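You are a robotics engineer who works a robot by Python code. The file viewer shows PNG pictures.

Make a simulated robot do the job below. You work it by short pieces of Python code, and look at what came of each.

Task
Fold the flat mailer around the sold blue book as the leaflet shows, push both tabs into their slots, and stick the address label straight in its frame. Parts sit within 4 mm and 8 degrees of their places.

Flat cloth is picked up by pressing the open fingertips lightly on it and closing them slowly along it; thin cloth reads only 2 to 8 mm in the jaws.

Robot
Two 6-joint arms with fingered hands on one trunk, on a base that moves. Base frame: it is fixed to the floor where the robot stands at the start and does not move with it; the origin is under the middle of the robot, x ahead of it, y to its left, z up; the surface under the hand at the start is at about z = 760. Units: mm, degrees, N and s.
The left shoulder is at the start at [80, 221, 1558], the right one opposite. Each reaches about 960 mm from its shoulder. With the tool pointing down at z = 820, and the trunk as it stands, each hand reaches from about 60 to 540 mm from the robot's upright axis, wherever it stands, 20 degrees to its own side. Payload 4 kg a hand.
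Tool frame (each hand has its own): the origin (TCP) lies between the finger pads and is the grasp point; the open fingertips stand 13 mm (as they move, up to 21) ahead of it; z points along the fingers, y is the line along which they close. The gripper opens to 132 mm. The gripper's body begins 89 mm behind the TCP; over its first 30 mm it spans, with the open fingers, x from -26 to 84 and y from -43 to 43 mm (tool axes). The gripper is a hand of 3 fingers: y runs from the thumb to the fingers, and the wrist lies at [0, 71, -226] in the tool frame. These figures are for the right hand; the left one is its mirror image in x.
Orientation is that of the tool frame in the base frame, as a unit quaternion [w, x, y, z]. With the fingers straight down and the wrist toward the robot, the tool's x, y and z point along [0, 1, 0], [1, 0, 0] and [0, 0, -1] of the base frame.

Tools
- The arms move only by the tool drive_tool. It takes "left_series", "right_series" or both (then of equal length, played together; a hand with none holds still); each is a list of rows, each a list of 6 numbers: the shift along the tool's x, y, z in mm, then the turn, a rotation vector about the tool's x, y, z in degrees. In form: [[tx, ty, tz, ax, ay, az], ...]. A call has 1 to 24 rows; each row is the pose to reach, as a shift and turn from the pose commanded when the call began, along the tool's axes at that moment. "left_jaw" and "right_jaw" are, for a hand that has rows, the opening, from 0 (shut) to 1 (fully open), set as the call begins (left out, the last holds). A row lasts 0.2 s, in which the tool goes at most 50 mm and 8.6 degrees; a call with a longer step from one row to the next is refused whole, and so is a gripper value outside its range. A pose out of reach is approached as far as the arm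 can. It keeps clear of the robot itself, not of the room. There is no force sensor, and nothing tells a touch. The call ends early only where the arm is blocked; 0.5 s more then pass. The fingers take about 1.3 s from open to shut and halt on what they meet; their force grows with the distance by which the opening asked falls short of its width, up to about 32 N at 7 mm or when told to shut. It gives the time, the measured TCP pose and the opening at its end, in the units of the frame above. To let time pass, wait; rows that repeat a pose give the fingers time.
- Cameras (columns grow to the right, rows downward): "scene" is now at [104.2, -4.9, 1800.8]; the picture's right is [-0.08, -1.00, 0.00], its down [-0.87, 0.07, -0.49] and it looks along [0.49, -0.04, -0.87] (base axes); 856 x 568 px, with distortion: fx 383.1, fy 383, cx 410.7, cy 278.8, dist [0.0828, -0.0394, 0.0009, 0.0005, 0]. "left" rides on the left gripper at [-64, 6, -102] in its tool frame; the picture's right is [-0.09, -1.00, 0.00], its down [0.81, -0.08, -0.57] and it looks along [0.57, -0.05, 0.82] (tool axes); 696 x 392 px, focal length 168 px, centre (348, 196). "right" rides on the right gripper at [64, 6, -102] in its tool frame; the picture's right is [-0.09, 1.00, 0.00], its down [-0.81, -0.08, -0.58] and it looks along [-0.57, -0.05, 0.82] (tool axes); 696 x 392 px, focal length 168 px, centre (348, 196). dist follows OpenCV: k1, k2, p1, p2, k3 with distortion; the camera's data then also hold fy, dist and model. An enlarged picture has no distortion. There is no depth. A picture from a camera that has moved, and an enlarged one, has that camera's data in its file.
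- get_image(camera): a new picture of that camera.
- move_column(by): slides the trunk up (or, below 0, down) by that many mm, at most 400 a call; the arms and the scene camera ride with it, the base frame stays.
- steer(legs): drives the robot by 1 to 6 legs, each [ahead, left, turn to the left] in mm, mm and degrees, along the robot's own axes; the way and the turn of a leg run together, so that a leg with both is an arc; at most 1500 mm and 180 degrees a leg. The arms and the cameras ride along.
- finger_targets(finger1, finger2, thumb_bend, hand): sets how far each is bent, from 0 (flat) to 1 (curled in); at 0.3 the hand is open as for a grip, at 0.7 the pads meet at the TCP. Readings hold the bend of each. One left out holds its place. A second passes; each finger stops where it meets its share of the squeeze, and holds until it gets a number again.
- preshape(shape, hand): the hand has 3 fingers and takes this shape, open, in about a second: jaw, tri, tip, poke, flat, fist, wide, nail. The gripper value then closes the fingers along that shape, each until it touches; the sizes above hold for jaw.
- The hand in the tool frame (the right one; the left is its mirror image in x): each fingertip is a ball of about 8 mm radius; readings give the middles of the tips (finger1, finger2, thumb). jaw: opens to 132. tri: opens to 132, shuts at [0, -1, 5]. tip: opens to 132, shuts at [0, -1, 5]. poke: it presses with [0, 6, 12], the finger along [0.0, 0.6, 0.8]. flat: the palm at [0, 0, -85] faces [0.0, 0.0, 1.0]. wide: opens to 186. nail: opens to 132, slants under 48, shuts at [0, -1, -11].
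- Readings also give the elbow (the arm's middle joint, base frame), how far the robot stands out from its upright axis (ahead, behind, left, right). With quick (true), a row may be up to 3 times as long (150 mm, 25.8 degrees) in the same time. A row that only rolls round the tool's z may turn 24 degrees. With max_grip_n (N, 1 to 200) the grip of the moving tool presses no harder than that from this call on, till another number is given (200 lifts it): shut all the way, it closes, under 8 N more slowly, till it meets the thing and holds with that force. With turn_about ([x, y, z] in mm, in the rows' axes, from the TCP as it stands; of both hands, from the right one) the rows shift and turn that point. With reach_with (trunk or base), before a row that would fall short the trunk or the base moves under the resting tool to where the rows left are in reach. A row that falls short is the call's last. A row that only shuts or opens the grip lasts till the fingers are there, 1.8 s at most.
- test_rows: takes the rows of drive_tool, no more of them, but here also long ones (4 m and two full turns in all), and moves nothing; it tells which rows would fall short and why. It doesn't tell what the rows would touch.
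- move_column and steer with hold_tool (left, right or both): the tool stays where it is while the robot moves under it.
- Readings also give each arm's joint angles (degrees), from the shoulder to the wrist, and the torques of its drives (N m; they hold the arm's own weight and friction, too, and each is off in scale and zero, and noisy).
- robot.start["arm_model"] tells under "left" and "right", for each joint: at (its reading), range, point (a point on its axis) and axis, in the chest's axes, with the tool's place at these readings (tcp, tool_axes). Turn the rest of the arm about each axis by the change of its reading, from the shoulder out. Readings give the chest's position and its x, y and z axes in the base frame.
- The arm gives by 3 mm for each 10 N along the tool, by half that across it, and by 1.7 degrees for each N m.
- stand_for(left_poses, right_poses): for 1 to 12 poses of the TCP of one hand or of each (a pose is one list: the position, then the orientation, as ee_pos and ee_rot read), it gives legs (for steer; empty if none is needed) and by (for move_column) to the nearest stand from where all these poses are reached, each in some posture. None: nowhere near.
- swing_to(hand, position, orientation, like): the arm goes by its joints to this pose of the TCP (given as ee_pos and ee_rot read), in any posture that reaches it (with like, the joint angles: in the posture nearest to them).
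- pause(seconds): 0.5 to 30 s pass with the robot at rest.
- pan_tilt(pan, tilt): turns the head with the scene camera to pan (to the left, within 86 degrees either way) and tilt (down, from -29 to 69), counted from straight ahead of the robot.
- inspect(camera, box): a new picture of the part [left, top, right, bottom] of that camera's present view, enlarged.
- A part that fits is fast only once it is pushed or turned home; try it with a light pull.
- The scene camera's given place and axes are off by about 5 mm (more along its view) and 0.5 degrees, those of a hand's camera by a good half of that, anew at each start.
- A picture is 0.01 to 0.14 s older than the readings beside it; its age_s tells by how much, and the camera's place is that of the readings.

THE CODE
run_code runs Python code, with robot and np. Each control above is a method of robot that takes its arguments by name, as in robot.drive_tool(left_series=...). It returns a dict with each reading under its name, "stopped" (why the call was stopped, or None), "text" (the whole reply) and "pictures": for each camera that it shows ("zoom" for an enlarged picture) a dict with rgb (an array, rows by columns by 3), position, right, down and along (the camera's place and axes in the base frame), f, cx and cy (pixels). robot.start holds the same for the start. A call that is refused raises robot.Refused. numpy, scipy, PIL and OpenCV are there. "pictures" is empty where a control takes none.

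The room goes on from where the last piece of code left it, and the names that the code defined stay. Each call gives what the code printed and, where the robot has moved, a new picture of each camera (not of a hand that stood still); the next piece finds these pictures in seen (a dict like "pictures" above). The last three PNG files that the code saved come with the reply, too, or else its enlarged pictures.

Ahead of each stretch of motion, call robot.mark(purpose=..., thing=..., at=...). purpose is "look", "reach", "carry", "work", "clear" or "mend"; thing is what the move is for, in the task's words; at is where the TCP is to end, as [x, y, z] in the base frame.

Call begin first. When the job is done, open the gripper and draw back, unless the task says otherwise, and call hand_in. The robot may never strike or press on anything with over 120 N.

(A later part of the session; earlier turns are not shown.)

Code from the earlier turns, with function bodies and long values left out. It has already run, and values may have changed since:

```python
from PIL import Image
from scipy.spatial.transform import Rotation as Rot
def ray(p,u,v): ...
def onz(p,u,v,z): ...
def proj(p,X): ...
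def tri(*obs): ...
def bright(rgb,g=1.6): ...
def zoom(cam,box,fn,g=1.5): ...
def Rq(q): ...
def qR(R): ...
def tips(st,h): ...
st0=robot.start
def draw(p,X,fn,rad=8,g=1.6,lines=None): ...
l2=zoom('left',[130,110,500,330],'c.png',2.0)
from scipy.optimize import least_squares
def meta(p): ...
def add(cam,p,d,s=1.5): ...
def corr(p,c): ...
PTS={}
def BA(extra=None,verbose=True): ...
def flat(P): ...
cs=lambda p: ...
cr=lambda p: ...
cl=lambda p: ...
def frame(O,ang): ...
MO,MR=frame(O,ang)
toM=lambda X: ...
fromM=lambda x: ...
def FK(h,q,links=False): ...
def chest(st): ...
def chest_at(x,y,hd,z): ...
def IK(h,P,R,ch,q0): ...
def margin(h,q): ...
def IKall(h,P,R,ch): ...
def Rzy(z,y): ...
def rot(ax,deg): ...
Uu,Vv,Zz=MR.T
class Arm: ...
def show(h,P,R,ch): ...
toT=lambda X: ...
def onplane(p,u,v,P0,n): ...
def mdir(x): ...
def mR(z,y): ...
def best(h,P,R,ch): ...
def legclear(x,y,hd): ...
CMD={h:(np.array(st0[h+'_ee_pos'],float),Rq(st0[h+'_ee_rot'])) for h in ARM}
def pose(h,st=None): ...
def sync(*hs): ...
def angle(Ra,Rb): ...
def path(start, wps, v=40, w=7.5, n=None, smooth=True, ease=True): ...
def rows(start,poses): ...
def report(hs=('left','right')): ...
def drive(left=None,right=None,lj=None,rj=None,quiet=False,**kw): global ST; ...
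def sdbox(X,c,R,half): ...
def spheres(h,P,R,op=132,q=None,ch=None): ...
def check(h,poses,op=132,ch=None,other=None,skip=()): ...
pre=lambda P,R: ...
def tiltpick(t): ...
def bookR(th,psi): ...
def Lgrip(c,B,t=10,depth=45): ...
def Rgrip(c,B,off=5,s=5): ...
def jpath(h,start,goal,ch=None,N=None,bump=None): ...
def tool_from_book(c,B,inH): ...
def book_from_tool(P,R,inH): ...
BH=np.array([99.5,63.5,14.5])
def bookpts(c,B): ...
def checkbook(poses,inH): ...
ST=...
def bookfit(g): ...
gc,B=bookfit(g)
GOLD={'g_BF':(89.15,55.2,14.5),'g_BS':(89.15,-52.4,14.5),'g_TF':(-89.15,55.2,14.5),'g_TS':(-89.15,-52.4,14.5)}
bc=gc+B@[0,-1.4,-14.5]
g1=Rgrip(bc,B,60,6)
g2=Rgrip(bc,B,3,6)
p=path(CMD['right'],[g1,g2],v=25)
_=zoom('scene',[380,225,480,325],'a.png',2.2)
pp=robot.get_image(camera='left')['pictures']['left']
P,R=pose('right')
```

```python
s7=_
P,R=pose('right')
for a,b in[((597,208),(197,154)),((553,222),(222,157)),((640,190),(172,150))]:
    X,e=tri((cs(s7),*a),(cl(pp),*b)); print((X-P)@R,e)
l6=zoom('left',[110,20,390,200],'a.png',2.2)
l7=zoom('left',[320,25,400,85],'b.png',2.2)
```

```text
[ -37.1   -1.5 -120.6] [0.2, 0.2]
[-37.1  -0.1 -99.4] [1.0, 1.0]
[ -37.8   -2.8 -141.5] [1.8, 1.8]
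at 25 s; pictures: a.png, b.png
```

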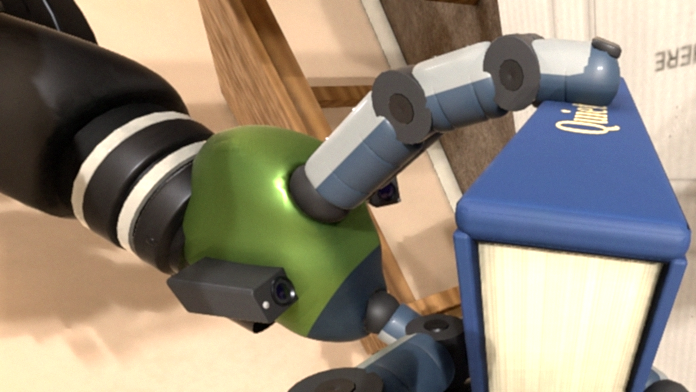

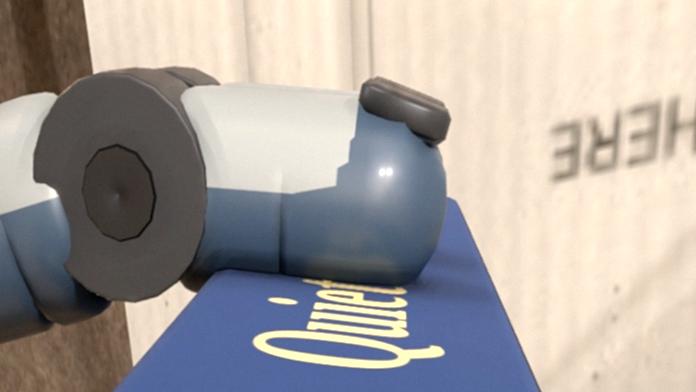

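```python
_sp=spheres
def spheres(h,P,R,op=132,q=None,ch=None):
    X,r=_sp(h,P,R,op,q,ch); sx=1 if h=='right' else -1
    return np.vstack([X,P+R@[-sx*37,0,-108],P+R@[-sx*37,0,-132]]),np.concatenate([r,[14,14]])
# refresh the mailer frame
M=np.array([PTS[n] for n in('BL','BR','FL','FR','Lf_b','Lf_f','Rf_b','Rf_f','FwL','FwR','lidL','lidR')]); print(toM(M))
ZT=765.0
def fitbook(obs,c,B):
    def f(x):
        Bx=B@Rot.from_rotvec(np.radians(x[3:])).as_matrix(); cx=c+x[:3]
        return np.concatenate([(proj(p,cx+Bx@np.array(GOLD[n]))[0]-uv)*((cx-p['position'])@p['along'])/p['f'] for p,n,uv in obs])
    s=least_squares(f,np.zeros(6)); print('res',s.fun)
    return c+s.x[:3],B@Rot.from_rotvec(np.radians(s.x[3:])).as_matrix()
bc2,B2=fitbook([(cs(s7),'g_TF',(334,71)),(cs(s7),'g_TS',(259,288)),(cs(s7),'g_BS',(531,501)),(cr(seen['right']),'g_BF',(188,26)),(cr(seen['right']),'g_TF',(302,273)),(cr(seen['right']),'g_TS',(412,269))],bc,B)
P,R=pose('right'); inR=(R.T@(bc2-P),R.T@B2); print(inR[0],np.round(inR[1],3))
def scoopR(t,yaw=0): return rot(Zz,yaw)@mR([0,np.sin(np.radians(t)),-np.cos(np.radians(t))],[0,1,0.001])
P,R=CMD['left']
for t in(10,20,35,55):
    print(t); check('left',[(fromM([-150,-45,10]),scoopR(t))],48)
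hover=tool_from_book(fromM([0,0,5+14.5+22]),MR,inR)
pr=path(CMD['right'],[tool_from_book(fromM([10,45,115]),bookR(22,-8),inR),hover],v=30,w=6)
check('right',pr,128); checkbook(pr,inR)
```

```text
[[-104.4   69.9    5.3]
 [ 104.1   70.3    5.3]
 [-104.7  -71.4    5.1]
 [ 103.9  -71.     5.2]
 [-197.1   57.3    5.2]
 [-196.8  -59.     6.3]
 [ 196.2   57.3    5.5]
 [ 196.6  -57.9    5. ]
 [-103.5 -106.8    7. ]
 [ 103.4 -106.3    5.3]
 [-103.7  256.6    5.5]
 [ 103.4  257.6    3.7]]
res [ 0.5  0.5  0.3  0.2  0.1  1.5 -0.3  0.8 -0.  -0.5 -1.1  0.2]
[-4.5  1.4  2.8] [[ 1. -0. -0.]
 [-0. -1. -0.]
 [-0.  0. -1.]]
10
left 1 rows; margin (7, 0, [-18, 10, 68, 6, -108, 12]) jump 0 end [-18, 10, 68, 6, -108, 12] {'leaflet': (4, 0, 28), 'table': (-9, 0, 10)}
20
left 1 rows; margin (15, 0, [-19, 3, 77, 4, -100, 13]) jump 0 end [-19, 3, 77, 4, -100, 13] {'leaflet': (12, 0, 28), 'table': (-15, 0, 10)}
35
left 1 rows; margin (31, 0, [-22, -5, 85, 1, -84, 15]) jump 0 end [-22, -5, 85, 1, -84, 15] {'leaflet': (14, 0, 12), 'disp': (67, 0, 15), 'table': (-21, 0, 10)}
55
left 1 rows; margin (52, 0, [-26, -14, 85, -6, -58, 21]) jump 0 end [-26, -14, 85, -6, -58, 21] {'leaflet': (9, 0, 12), 'disp': (22, 0, 16), 'table': (-23, 0, 11)}
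right 10 rows; margin (20, 0, [-3, -3, 93, 25, -36, -152]) jump 7 end [-25, -1, 86, -26, -51, -137] {'table': (29, 9, 0)}
book {'table': (27, 9), 'leaflet': (85, 9)}
at 25 s; pictures: none, as the robot has not moved
```

```python
P,R=CMD['left']
Lwait=(fromM([-160,-70,135]),scoopR(35,8))
pl=[(P,R)]*2+path((P,R),[(P-R[:,2]*65,R),(fromM([-150,30,210]),rot(Zz,-45)@mR([0,.6,-.8],[0,1,0])),Lwait],v=35,w=7.5)
n0=5
pr2=[CMD['right']]*n0+path(CMD['right'],[tool_from_book(fromM([10,45,115]),bookR(22,-8),inR),hover],v=30,w=6,n=len(pl)-n0)
check('left',pl,66,other=(pr2,128)); check('right',pr2,128)
# left hand against the moving book
print(min((sdbox(spheres('left',*a,66)[0],*book_from_tool(*b,inR),BH)-spheres('left',*a,66)[1]).min() for a,b in list(zip(pl,pr2))[4:]))
t=robot.test_rows(left_series=rows(CMD['left'],pl),right_series=rows(CMD['right'],pr2))['text']; print(len(pl),len(pr2),t[:200])
```

```text
left 20 rows; margin (1, 11, [-11, 7, 105, -2, -114, -42]) jump 10 end [-23, -11, 111, 2, -105, 25] {'hand': (34, 19, (19, 18)), 'leaflet': (27, 9, 15)}
right 20 rows; margin (18, 0, [-3, -3, 92, 29, -33, -154]) jump 5 end [-25, -1, 86, -26, -51, -137] {'table': (29, 19, 0)}
18.170964561570553
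20 20 every row is in reach
left fingertips at the last pose, as now bent (base frame): [[637.0, -33.0, 902.0], [652.0, -13.0, 902.0], [617.0, -3.0, 880.0]]
right fingertips at the last pose, as now bent (b
at 25 s; pictures: scene
```

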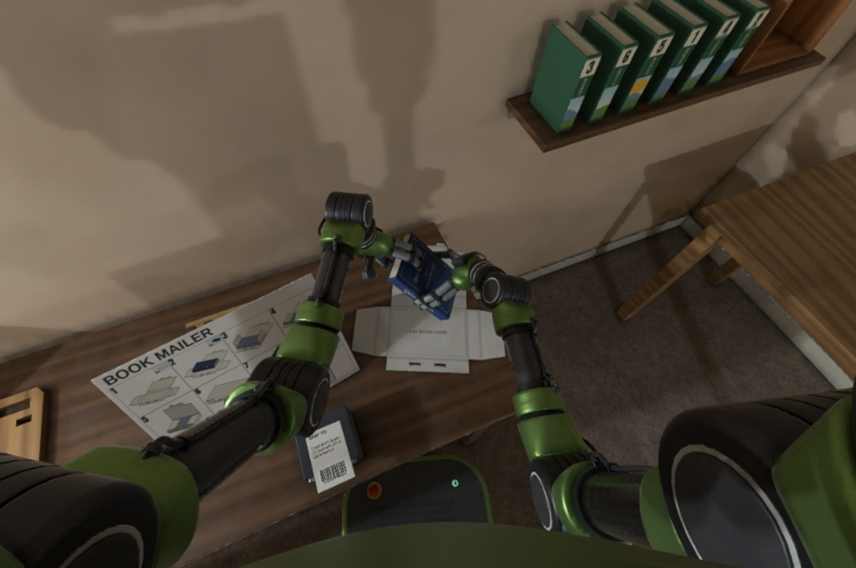

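```python
P,R=CMD['left']
pl=[(P,R)]*2+path((P,R),[(P-R[:,2]*65,R),(fromM([-132,25,205]),rot(Zz,-40)@mR([0,.66,-.75],[0,1,0])),Lwait],v=35,w=7.5)
pr2=[CMD['right']]*n0+path(CMD['right'],[tool_from_book(fromM([10,45,115]),bookR(22,-8),inR),hover],v=30,w=6,n=len(pl)-n0)
check('left',pl,66,other=(pr2,128))
t=robot.test_rows(left_series=rows(CMD['left'],pl))['text']; print(t[:40])
if t.startswith('every'):
    robot.mark(purpose='carry',thing='blue book',at=[float(a) for a in fromM([5,0,22])])
    drive(pl,pr2,lj=0.5)
```

```text
left 20 rows; margin (6, 14, [-16, -2, 110, 0, -109, -14]) jump 9 end [-23, -11, 111, 2, -105, 25] {'hand': (34, 19, (19, 18)), 'leaflet': (30, 19, 0)}
every row is in reach
left fingertips at
left M [-160.1  -70.3  136.3] err(M) [-0.1 -0.3  1.3] ang 0.1 w 65.9 q [-23, -11, 112, 2, -105, 25]
right M [ 3.3  3.9 44.6] err(M) [-1.3  2.7  0.3] ang 0.2 w 124.9 q [-25, -1, 86, -26, -51, -137]
t 31.7 stopped None chest [225.7, 173.5, 1473.5]
at 32 s; pictures: scene, right, left
```

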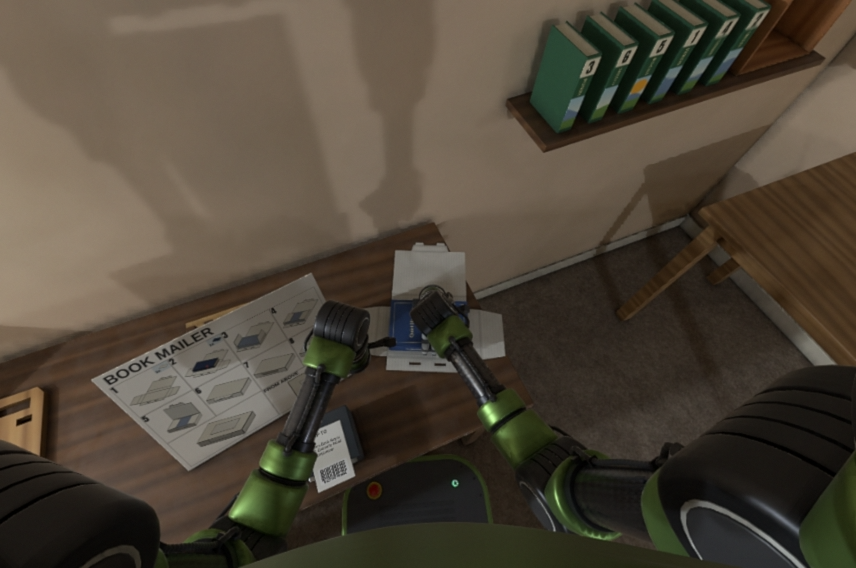

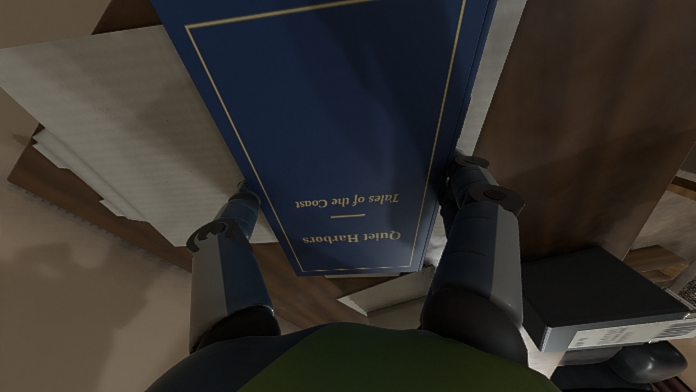

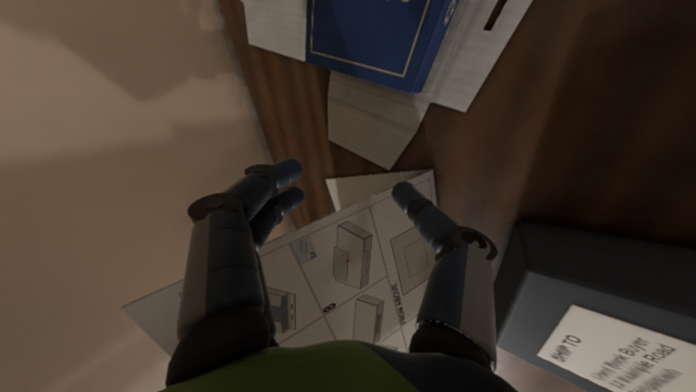

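```python
l8=zoom('left',[235,0,535,175],'a.png',2.5)
s8=zoom('scene',[380,290,480,380],'b.png',2.2)
r11=zoom('right',[130,0,560,300],'c.png',2.5)
```

```text
at 32 s; pictures: a.png, b.png, c.png
```

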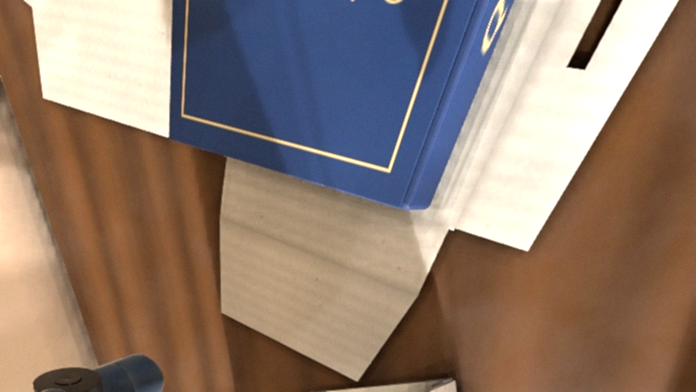

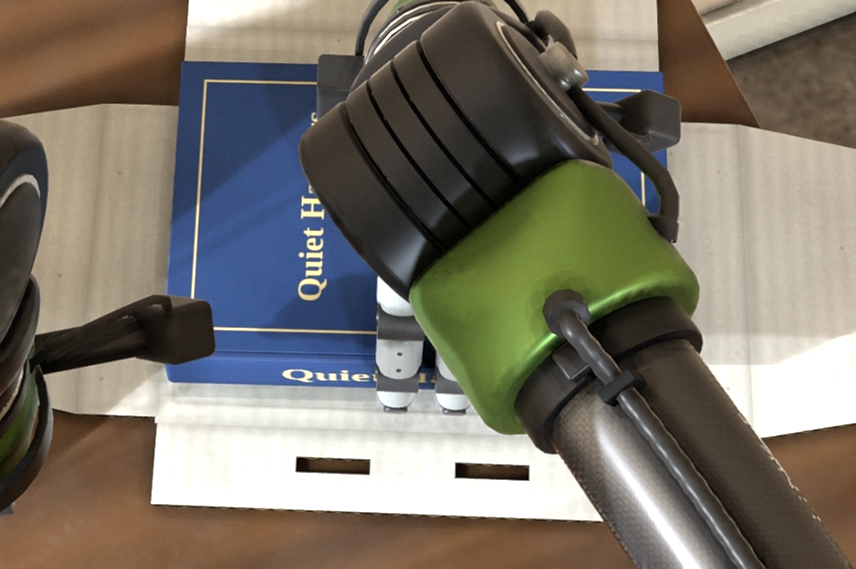

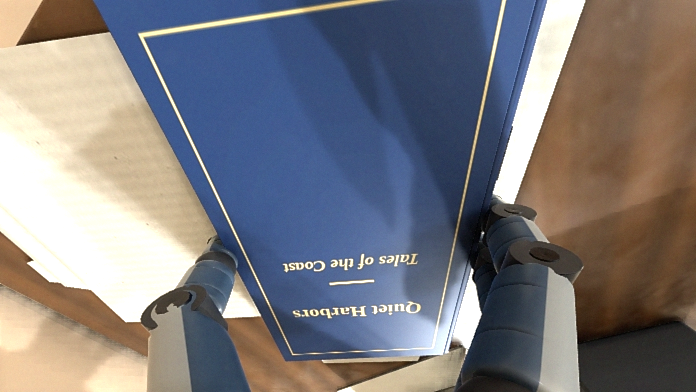

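```python
add('left',l8,dict(FL=(451,229),FwL=(527,251),Lf_b=(221,311),Lf_f=(357,381),lidL=(43,97),sl1a=(567,67),h_TF=(183,116),h_TS=(390,171)),1.0)
add('scene',s8,dict(FL=(157,420),FwL=(151,504),sl1a=(297,457),sl1b=(370,459),sl1c=(370,474),sl2a=(456,463),sl2c=(529,480),sl2d=(455,478),h_TF=(204,81)),1.0)
add('right',r11,dict(h_TF=(292,354),h_TS=(433,348)),1.0)
_=BA(flat)
for n in ('BL','FL','FR','BR','Lf_b','Lf_f','FwL','FwR','lidL','lidR','sl1a','sl2c','h_TF','h_TS'): print(n,toM(PTS[n]))
c,Bk=book_from_tool(*pose('right'),inR)
bc3,B3=fitbook([(cl(l8),'g_TF',(183,116)),(cl(l8),'g_TS',(390,171)),(cs(s8),'g_TF',(204,81)),(cr(r11),'g_BF',(140,36)),(cr(r11),'g_TF',(292,354)),(cr(r11),'g_TS',(433,348))],c,Bk)
print('book',toM(bc3),np.degrees(Rot.from_matrix(MR.T@B3).as_rotvec()),'pred',toM(c))
print([toM(onz(cs(s8),*uv,816.5)) for uv in[(183,62),(662,72),(204,81),(167,358)]])
```

```text
{'scene': [0.57, -0.7, 0.26, -3.15, -2.92, -2.18], 'left': [0.19, -0.06, -0.09, 0.15, -2.18, -1.42], 'right': [0.02, -0.13, -0.56, 1.66, 2.68, -0.22]} cost 27.24658294355033
bad [('scene', 'fr_BL', array([-1.2,  0.3])), ('left', 'bkbFR', array([-0.8, -0.9])), ('left', 'fr_BL', array([-1.3, -0.6])), ('scene', 'known', array([1.1, 0.8]))]
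BL [-104.7   70.     4.7]
FL [-104.8  -71.4    4.6]
FR [103.8 -70.9   4.7]
BR [104.   70.5   4.8]
Lf_b [-197.2   57.5    4.6]
Lf_f [-197.   -58.7    5.4]
FwL [-104.1 -106.4    5.7]
FwR [ 103.3 -106.3    4.9]
lidL [-104.2  257.     4.5]
lidR [103.6 258.6   2.1]
sl1a [-47.2 -84.8   4.7]
sl2c [ 46.1 -90.9   5.2]
h_TF [-91.1  57.7  54. ]
h_TS [-89.7 -50.2  52.8]
res [-0.1  0.  -0.4 -0.   0.1 -0.1 -0.   0.   0.3 -0.   0.2 -0.2]
book [-1.2  3.7 39.2] [ 0.7 -0.1  0.7] pred [-1.3  2.7 41.8]
[array([-100.2,   64.8,   56.5]), array([97.8, 67.5, 56.5]), array([-90.9,  56.4,  56.5]), array([-97.7, -63.8,  56.5])]
at 32 s; pictures: none, as the robot has not moved
```

```python
P,R=pose('right'); inR=(R.T@(bc3-P),R.T@B3)
def target(h,P,R):
    # command that should bring the measured pose to (P,R)
    Pm,Rm=pose(h); Pc,Rc=CMD[h]; return Pc+(P-Pm), R@Rm.T@Rc
Bt=rot(Zz,.14)@MR
t1=target('right',*tool_from_book(fromM([-.4,-.4,4.7+14.5+6]),Bt,inR)); t2=(t1[0]-[0,0,7.5],t1[1])
drive(right=path(CMD['right'],[t1+(8,),t2+(3,)],ease=False))
c,Bk=book_from_tool(*pose('right'),inR); print(toM(c),np.degrees(Rot.from_matrix(MR.T@Bk).as_rotvec()),ST['right_fingertips'],ST['right_joint torques'])
l9=zoom('left',[235,0,535,175],'a.png',2.5)
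s9=zoom('scene',[380,290,480,380],'b.png',2.2)
```

```text
right M [ 5.8 -1.  24.6] err(M) [0.4 1.7 1.9] ang 0.2 w 125.0 q [-25, -1, 82, -27, -49, -135]
t 33.0 stopped None chest [225.5, 173.7, 1473.6]
[ 1.3 -1.3 19.2] [-0.1 -0.2  0.2] [[11.4, 71.3, 5.9], [-11.9, 71.4, 5.7], [0.2, -72.3, 3.8]] [0.36, 11.85, 0.44, 9.96, -0.48, 0.86, 0.04]
at 33 s; pictures: scene, right, a.png, b.png
```

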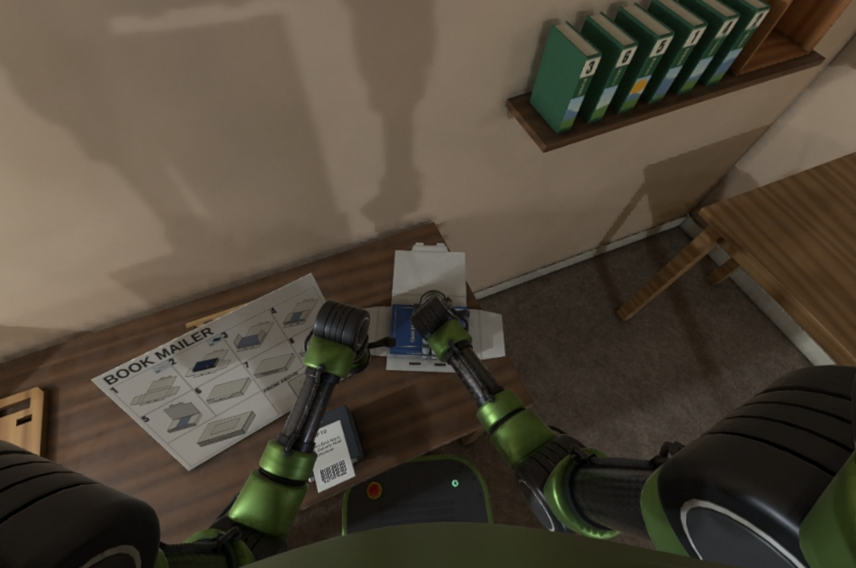

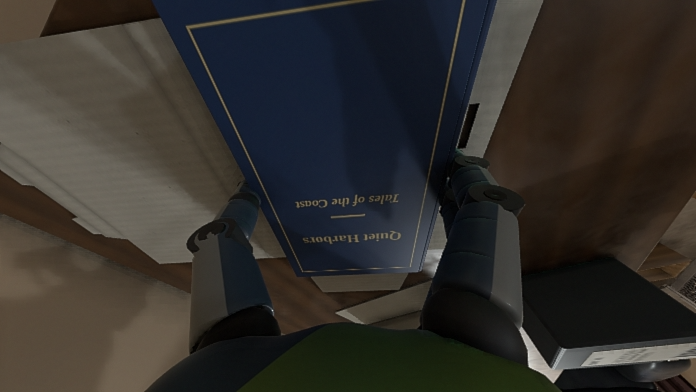

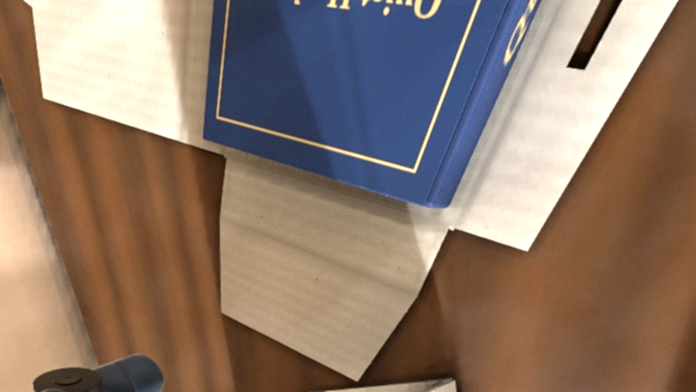

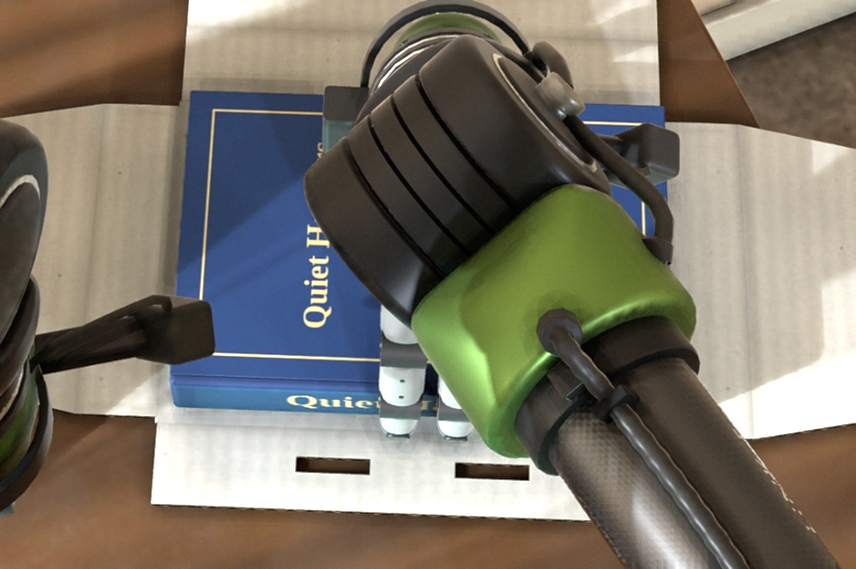

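```python
r12=zoom('right',[130,0,560,300],'c.png',2.5)
bc4,B4=fitbook([(cl(l9),'g_TF',(218,118)),(cl(l9),'g_TS',(414,171)),(cs(s9),'g_TF',(214,110)),(cr(r12),'g_BF',(141,36)),(cr(r12),'g_TF',(292,354)),(cr(r12),'g_TS',(433,348))],c,Bk)
print('book',toM(bc4),np.degrees(Rot.from_matrix(MR.T@B4).as_rotvec()))
print([toM(onz(cs(s9),*uv,793.7)) for uv in[(191,91),(664,107),(170,374)]],toM(onz(cs(s9),174,407,765)),toM(onz(cs(s9),157,420,764.7)),toM(onz(cs(s9),181,105,764.7)))
l10=zoom('left',[385,55,465,115],'a.png',2.8)
s10=zoom('scene',[383,340,413,370],'b.png',1.8)
```

```text
res [ 0.1 -0.5  0.5  0.2  0.   0.5 -0.   0.1 -0.4  0.2 -0.5  0.3]
book [ 1.4 -1.7 18.9] [ 0.   0.1 -0.1]
[array([-98. ,  62.7,  33.7]), array([101.2,  62.5,  33.7]), array([-98. , -62.3,  33.7])] [-97.9 -66.1   5. ] [-104.4  -71.7    4.7] [-104.4   69.9    4.7]
at 33 s; pictures: c.png, a.png, b.png
```

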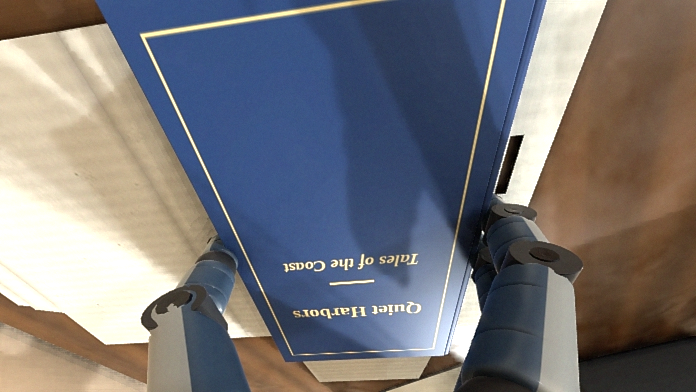

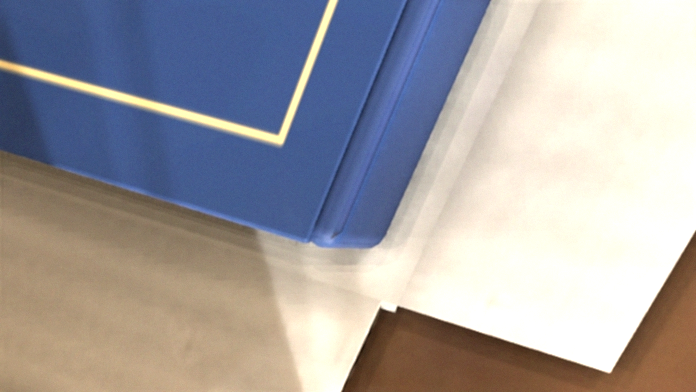

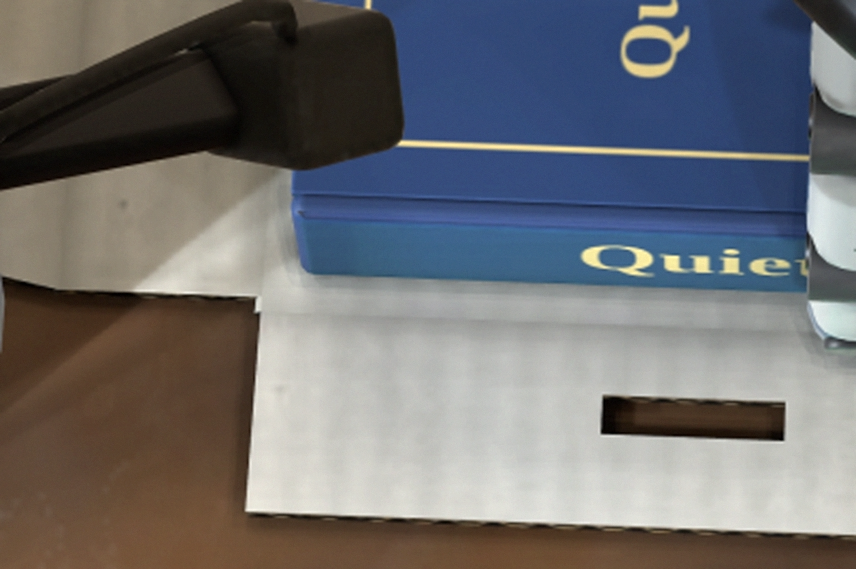

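```python
P,R=CMD['right']; d=mdir([-1.8,2.0,0])
drive(right=[(P+[0,0,3.5],R),(P+d+[0,0,3.5],R),(P+d+[0,0,3.5],R),(P+d+[0,0,0],R),(P+d+[0,0,-1.5],R)])
P,R=pose('right'); print(toM(book_from_tool(P,R,inR)[0]))
s9=zoom('scene',[380,290,480,380],'b.png',2.2)
```

```text
right M [ 3.2  0.8 24.2] err(M) [-0.4  1.5  3. ] ang 0.1 w 125.0 q [-26, 0, 82, -27, -49, -134]
t 34.4 stopped None chest [225.3, 173.7, 1473.7]
[-1.3  0.4 18.8]
at 34 s; pictures: scene, right, b.png
```

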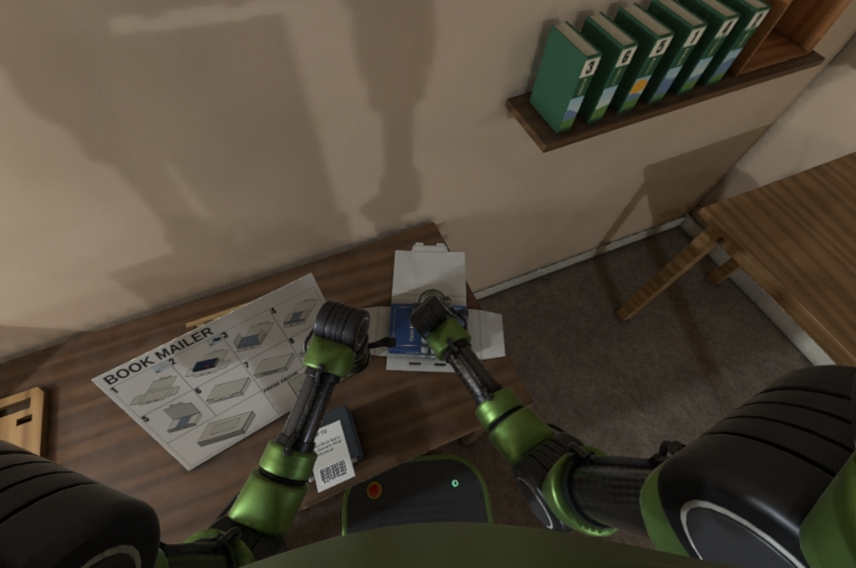

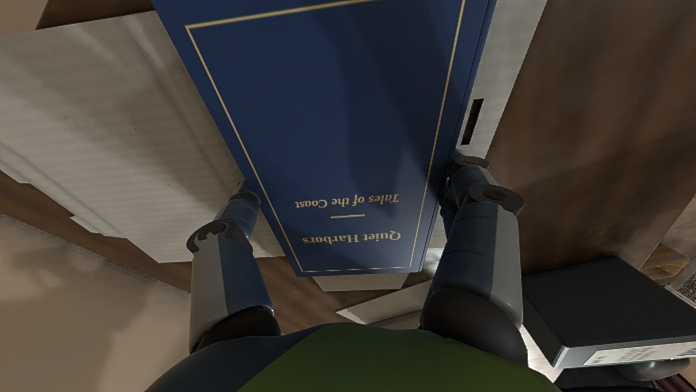

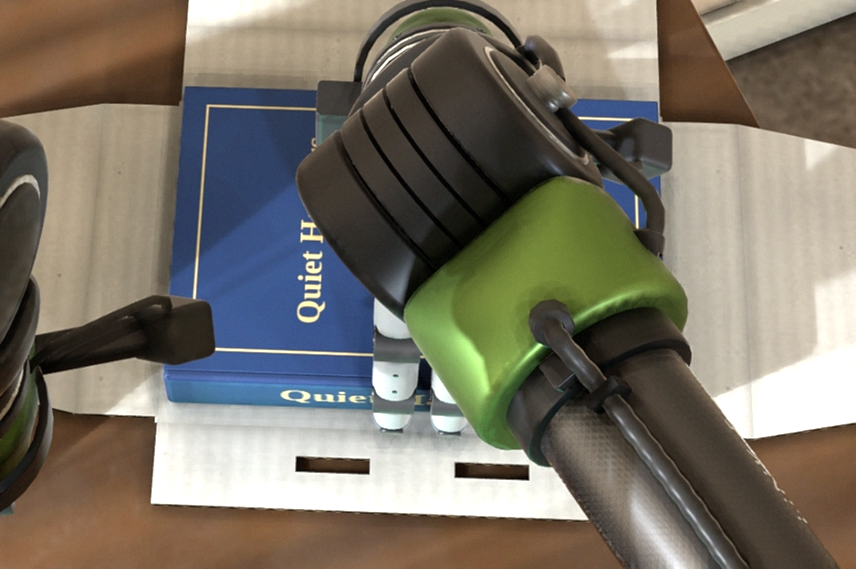

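```python
robot.mark(purpose='reach',thing='left side flap of the mailer',at=[float(a) for a in fromM([-152,-60,20])])
ST=robot.preshape(shape='nail',hand='left'); print(ST['left_fingertips'],ST['left_bend'],ST['left_grip_width'])
p=path(CMD['left'],[(fromM([-147,-68,62]),scoopR(25,8))],v=20)
check('left',p,50,other=([pose('right')],128))
drive(p,lj=46/132); print(ST['left_fingertips'],ST['left_bend'],toM(tips(ST,'left')))
l11=zoom('left',[230,110,490,280],'a.png',3.0); draw(cl(l11),tips(ST,'left'),'a.png',g=3.5)
r13=zoom('right',[330,200,520,330],'b.png',3.0)
```

```text
[[-11.6, 73.7, 6.1], [11.8, 74.4, 6.3], [0.7, -73.9, 4.7]] [0.3, 0.3, 0.3] 131.5
left 5 rows; margin (11, 1, [-23, -8, 105, 4, -104, 25]) jump 5 end [-22, -4, 94, 6, -103, 24] {'leaflet': (28, 0, 0), 'hand': (27, 0, (19, 18)), 'table': (35, 4, 10), 'disp': (79, 3, 12)}
left M [-148.4  -69.7   63.2] err(M) [-1.4 -1.7  1.2] ang 0.2 w 50.4 q [-22, -5, 95, 6, -104, 24]
t 36.9 stopped None chest [225.6, 173.6, 1473.6]
[[-11.6, 32.2, -8.3], [12.5, 30.3, -8.3], [0.0, -31.7, -10.8]] [0.58, 0.59, 0.48] [[-140.5  -42.6   84.3]
 [-164.1  -47.7   83.5]
 [-143.7 -102.7   59.6]]
at 37 s; pictures: scene, left, a.png, b.png
```

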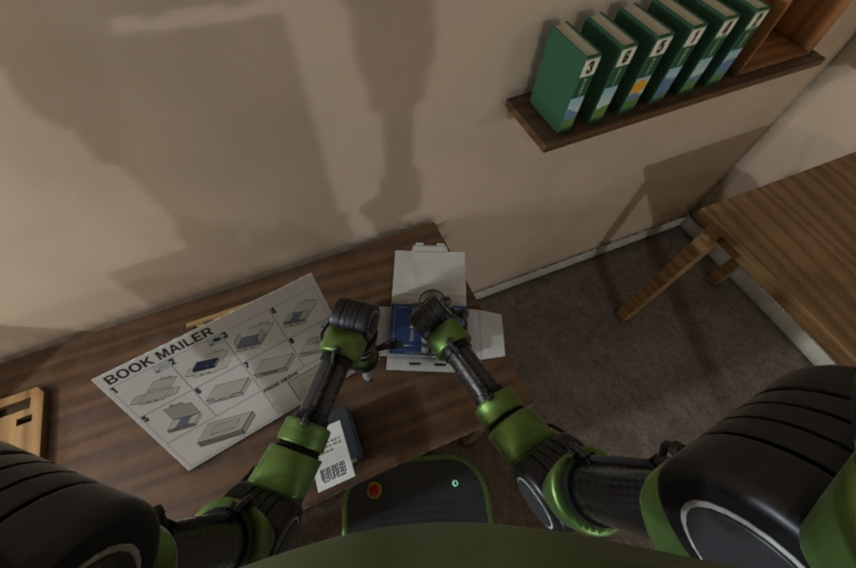

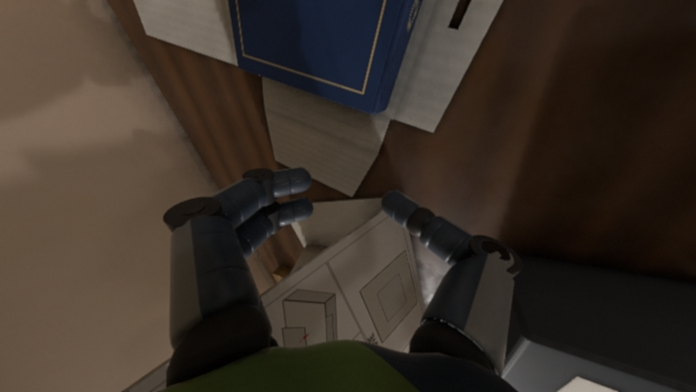

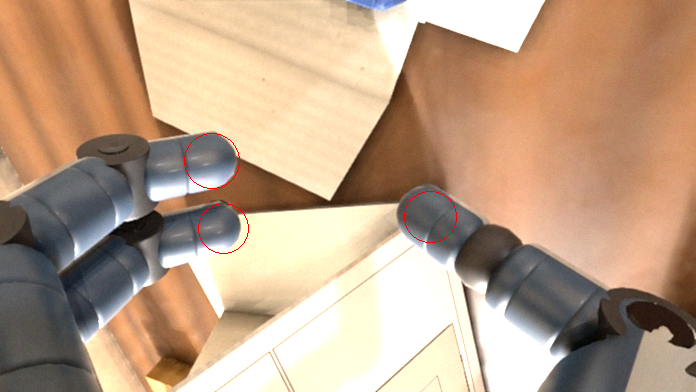

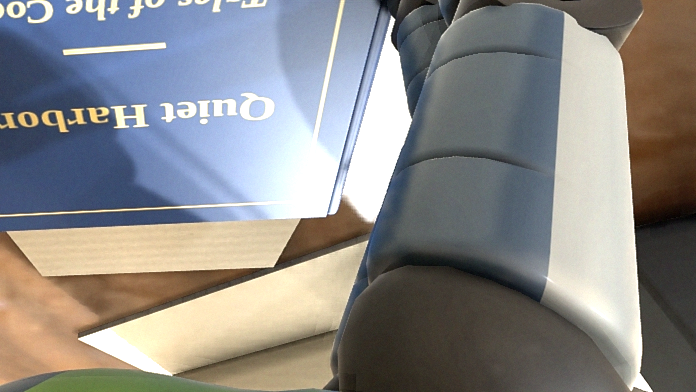

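```python
P,R=pose('left')
def intool(p,uv,x,P,R): return (onplane(p,*uv,P+R[:,0]*x,R[:,0])-P)@R
for uv in[(424,211),(488,256),(560,305),(640,355)]: print('thumb',intool(cl(l11),uv,0,P,R))
for uv in[(212,162),(160,169),(113,175)]: print('f1',intool(cl(l11),uv,-12,P,R))
print('f1 joint face',intool(cl(l11),(113,147),-22,P,R))
P0,R0=pose('left',st0)
for uv in[(582,152),(586,180),(605,250)]: print('thumb open',intool(cl(l2),uv,0,P0,R0))
s11=zoom('scene',[345,345,405,395],'a.png',2.2)
```

```text
thumb [  0.  -30.5  -8. ]
thumb [ -0.  -43.7 -26.3]
thumb [ -0.  -55.4 -41.7]
thumb [ -0.  -66.4 -54. ]
f1 [-12.   31.9  -9.5]
f1 [-12.   44.  -15.2]
f1 [-12.   53.9 -19.7]
f1 joint face [-22.   50.3 -23.3]
thumb open [ -0.  -78.1   6. ]
thumb open [  0.  -69.8 -14.1]
thumb open [ -0.  -58.9 -46.9]
at 37 s; pictures: a.png
```

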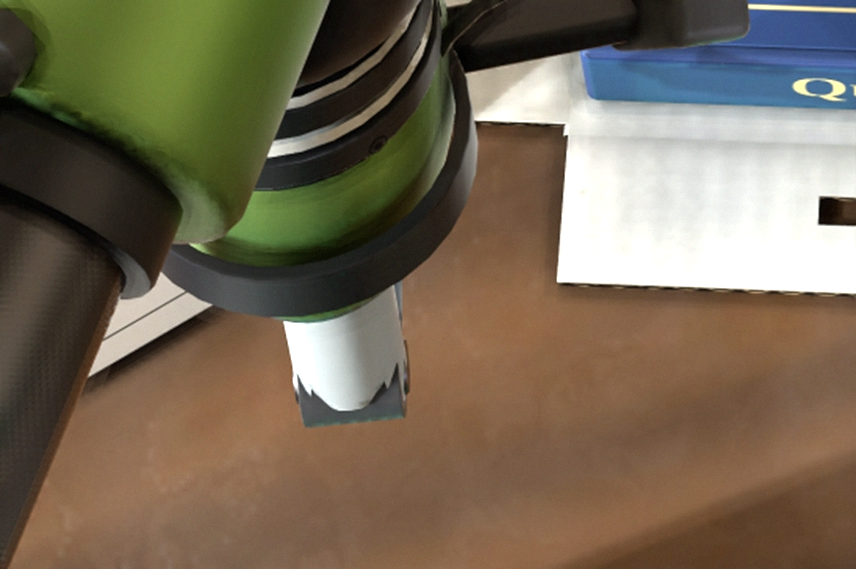

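```python
def at_tip(h,k,X,R,tp=None):
    tp=np.array(ST[h+'_fingertips'][k]) if tp is None else np.array(tp)
    return np.array(X)-R@tp,R
TH=np.array(ST['left_fingertips'][2]); Rs=scoopR(22,0)
a=target('left',*at_tip('left',2,fromM([-155,-81,24]),Rs,TH)); b=target('left',*at_tip('left',2,fromM([-155,-80,12]),Rs,TH))
p=path(CMD['left'],[a+(15,),b+(4,)],ease=False)
check('left',p,50,other=([pose('right')],128))
Pr,Rr=CMD['right']
robot.mark(purpose='reach',thing='left side flap of the mailer',at=[float(x) for x in b[0]])
drive(p,[(Pr-[0,0,min(3,i+1)],Rr) for i in range(len(p))]); print(ST['left_fingertips'],toM(tips(ST,'left')))
l12=zoom('left',[340,150,460,240],'a.png',3.0)
r13=zoom('right',[350,240,450,310],'b.png',3.0)
```

```text
left 6 rows; margin (13, 0, [-21, -2, 89, 5, -102, 20]) jump 4 end [-19, 2, 79, 4, -98, 12] {'leaflet': (13, 5, 28), 'table': (-13, 5, 10), 'hand': (40, 0, (18, 18))}
left M [-154.   -44.5   13.5] err(M) [-0.4  0.3  0.8] ang 0.1 w 46.0 q [-19, 2, 80, 4, -98, 12]
right M [ 3.1  0.8 24. ] err(M) [-0.5  1.6  5.8] ang 0.2 w 125.7 q [-25, 0, 82, -27, -49, -135]
t 38.5 stopped None chest [224.5, 174.0, 1473.3]
[[-11.7, 30.9, -11.0], [11.7, 31.4, -11.6], [0.4, -31.9, -11.9]] [[-142.3  -20.    35.3]
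 [-165.7  -19.7   36. ]
 [-154.5  -78.5   12.5]]
at 38 s; pictures: scene, left, a.png, b.png
```

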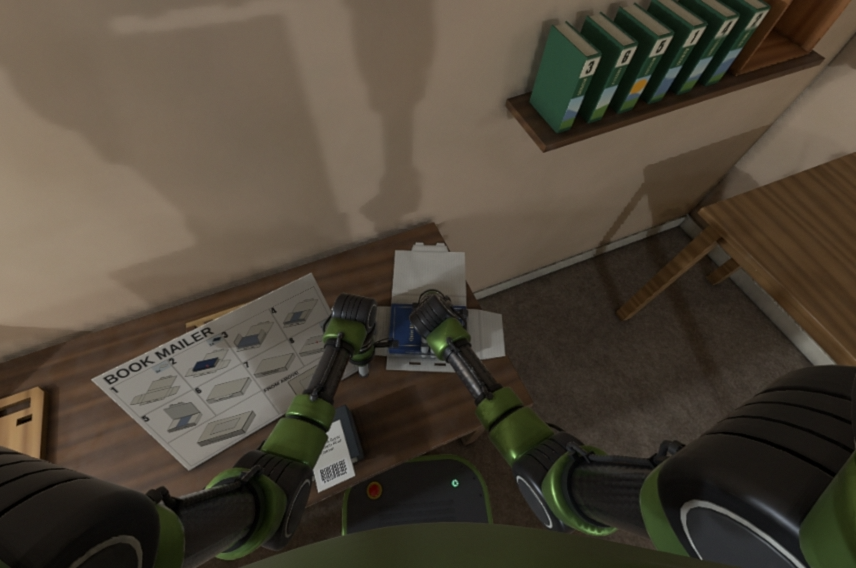

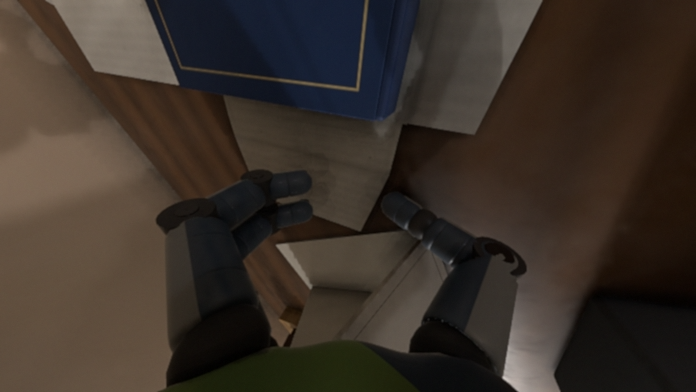

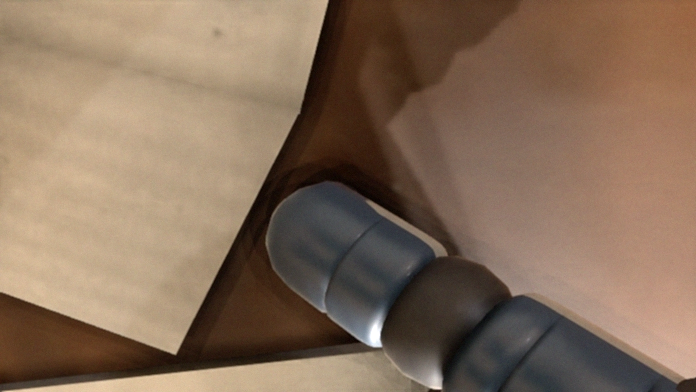

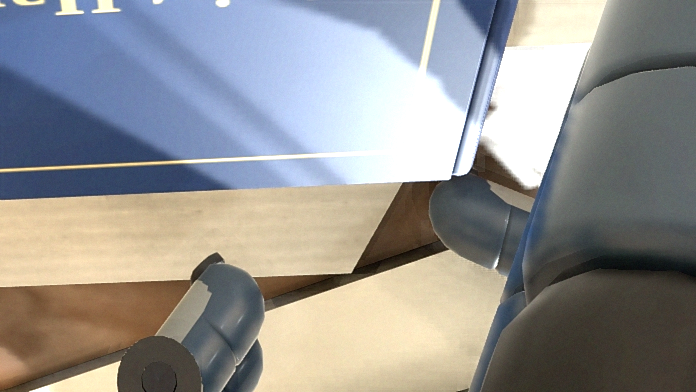

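```python
P,R=CMD['left']
drive([(P-[0,0,1.5],R),(P-[0,0,3],R)]); print(ST['left_fingertips'],toM(tips(ST,'left')),ST['left_joint torques'])
l12=zoom('left',[340,150,460,240],'a.png',3.0)
r13=zoom('right',[395,262,440,297],'b.png',3.5); draw(cr(r13),tips(ST,'left'),'b.png',g=3.5)
```

```text
left M [-153.7  -46.1   10.7] err(M) [-0.  -1.3  1. ] ang 0.2 w 46.3 q [-19, 2, 79, 4, -98, 12]
t 39.3 stopped None chest [224.2, 174.2, 1473.4]
[[-11.7, 30.9, -11.0], [11.7, 31.4, -11.6], [0.4, -31.9, -11.9]] [[-141.9  -21.6   32.5]
 [-165.3  -21.3   33.2]
 [-154.1  -80.2    9.8]] [0.12, 6.79, 0.6, 7.17, -0.13, 0.06, 0.07]
at 39 s; pictures: scene, a.png, b.png
```

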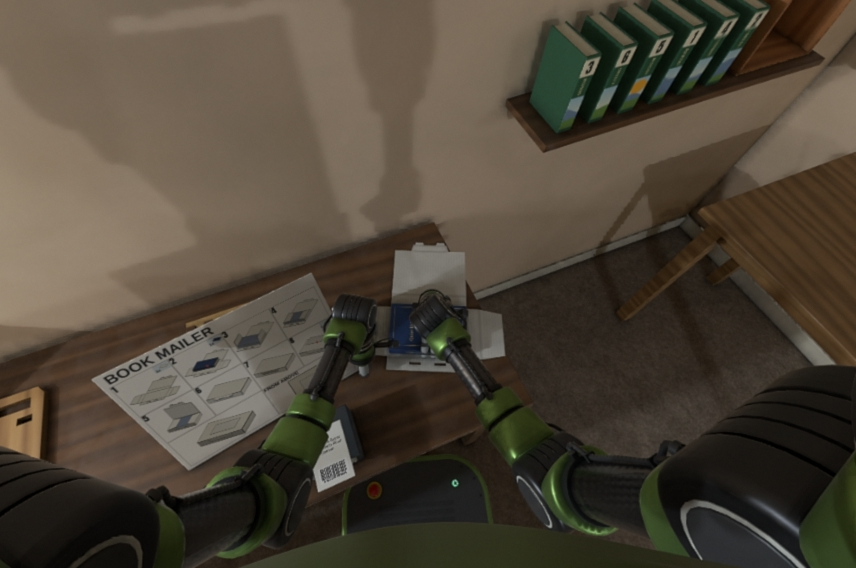

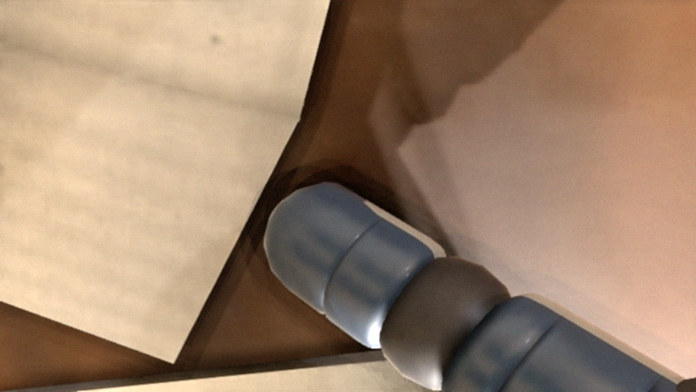

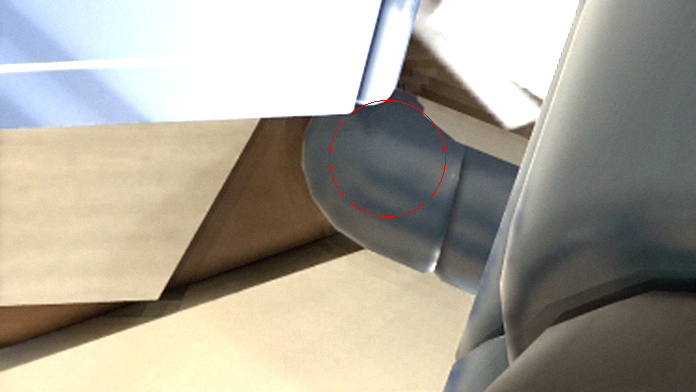

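```python
P,R=CMD['left']
drive([(P-[0,0,1.3],R),(P-[0,0,2.5],R)]); print(ST['left_fingertips'],toM(tips(ST,'left')),ST['left_joint torques'])
l12=zoom('left',[340,150,460,240],'a.png',3.0)
r13=zoom('right',[395,262,440,297],'b.png',3.5); draw(cr(r13),tips(ST,'left'),'b.png',g=3.5)
```

```text
left M [-153.2  -45.4    8.6] err(M) [ 0.5 -0.5  1.4] ang 0.3 w 45.6 q [-19, 2, 78, 4, -98, 12]
t 40.1 stopped None chest [222.8, 174.7, 1474.4]
[[-11.7, 30.9, -11.0], [11.7, 31.4, -11.6], [-0.9, -31.2, -13.1]] [[-141.5  -20.8   30.3]
 [-164.9  -20.5   31. ]
 [-152.3  -79.2    9.2]] [0.45, 5.94, 0.59, 6.96, 0.05, 0.3, 0.0]
at 40 s; pictures: scene, a.png, b.png
```

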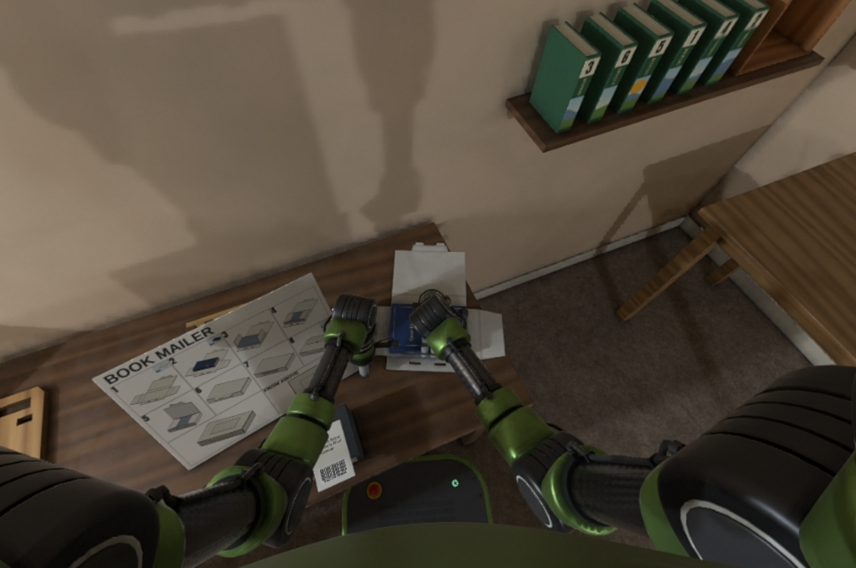

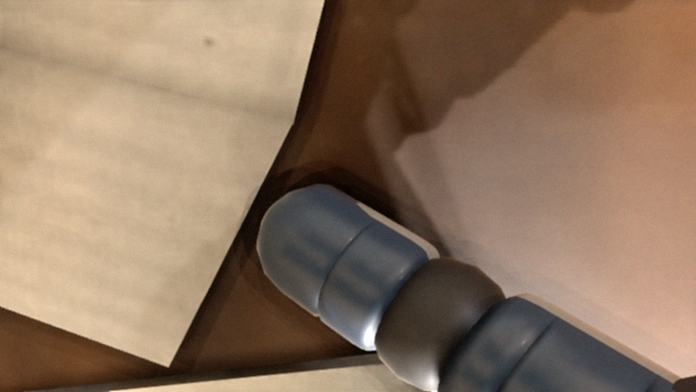

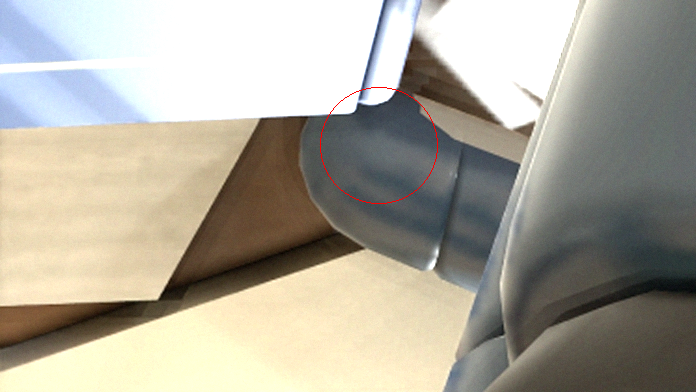

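```python
P,R=CMD['left']
robot.mark(purpose='work',thing='left side flap of the mailer',at=[float(x) for x in P+Vv*16])
drive([(P+Vv*d,R) for d in(3,6,8,10)]); print(ST['left_fingertips'],toM(tips(ST,'left')),ST['left_joint torques'])
l12=zoom('left',[320,130,460,240],'a.png',3.0)
r13=zoom('right',[375,262,435,302],'b.png',3.0)
```

```text
left M [-154.5  -37.8   11.1] err(M) [-0.8 -2.9  3.9] ang 0.7 w 47.2 q [-19, 4, 77, 4, -98, 12]
t 41.3 stopped None chest [223.3, 175.1, 1472.9]
[[-11.7, 30.9, -11.0], [11.7, 31.4, -11.6], [-0.4, -32.9, -11.8]] [[-142.8  -13.    32.7]
 [-166.2  -12.8   33.3]
 [-154.1  -72.7   10.1]] [0.57, 6.35, 0.25, 5.07, -0.36, 1.46, 0.2]
at 41 s; pictures: scene, left, a.png, b.png
```

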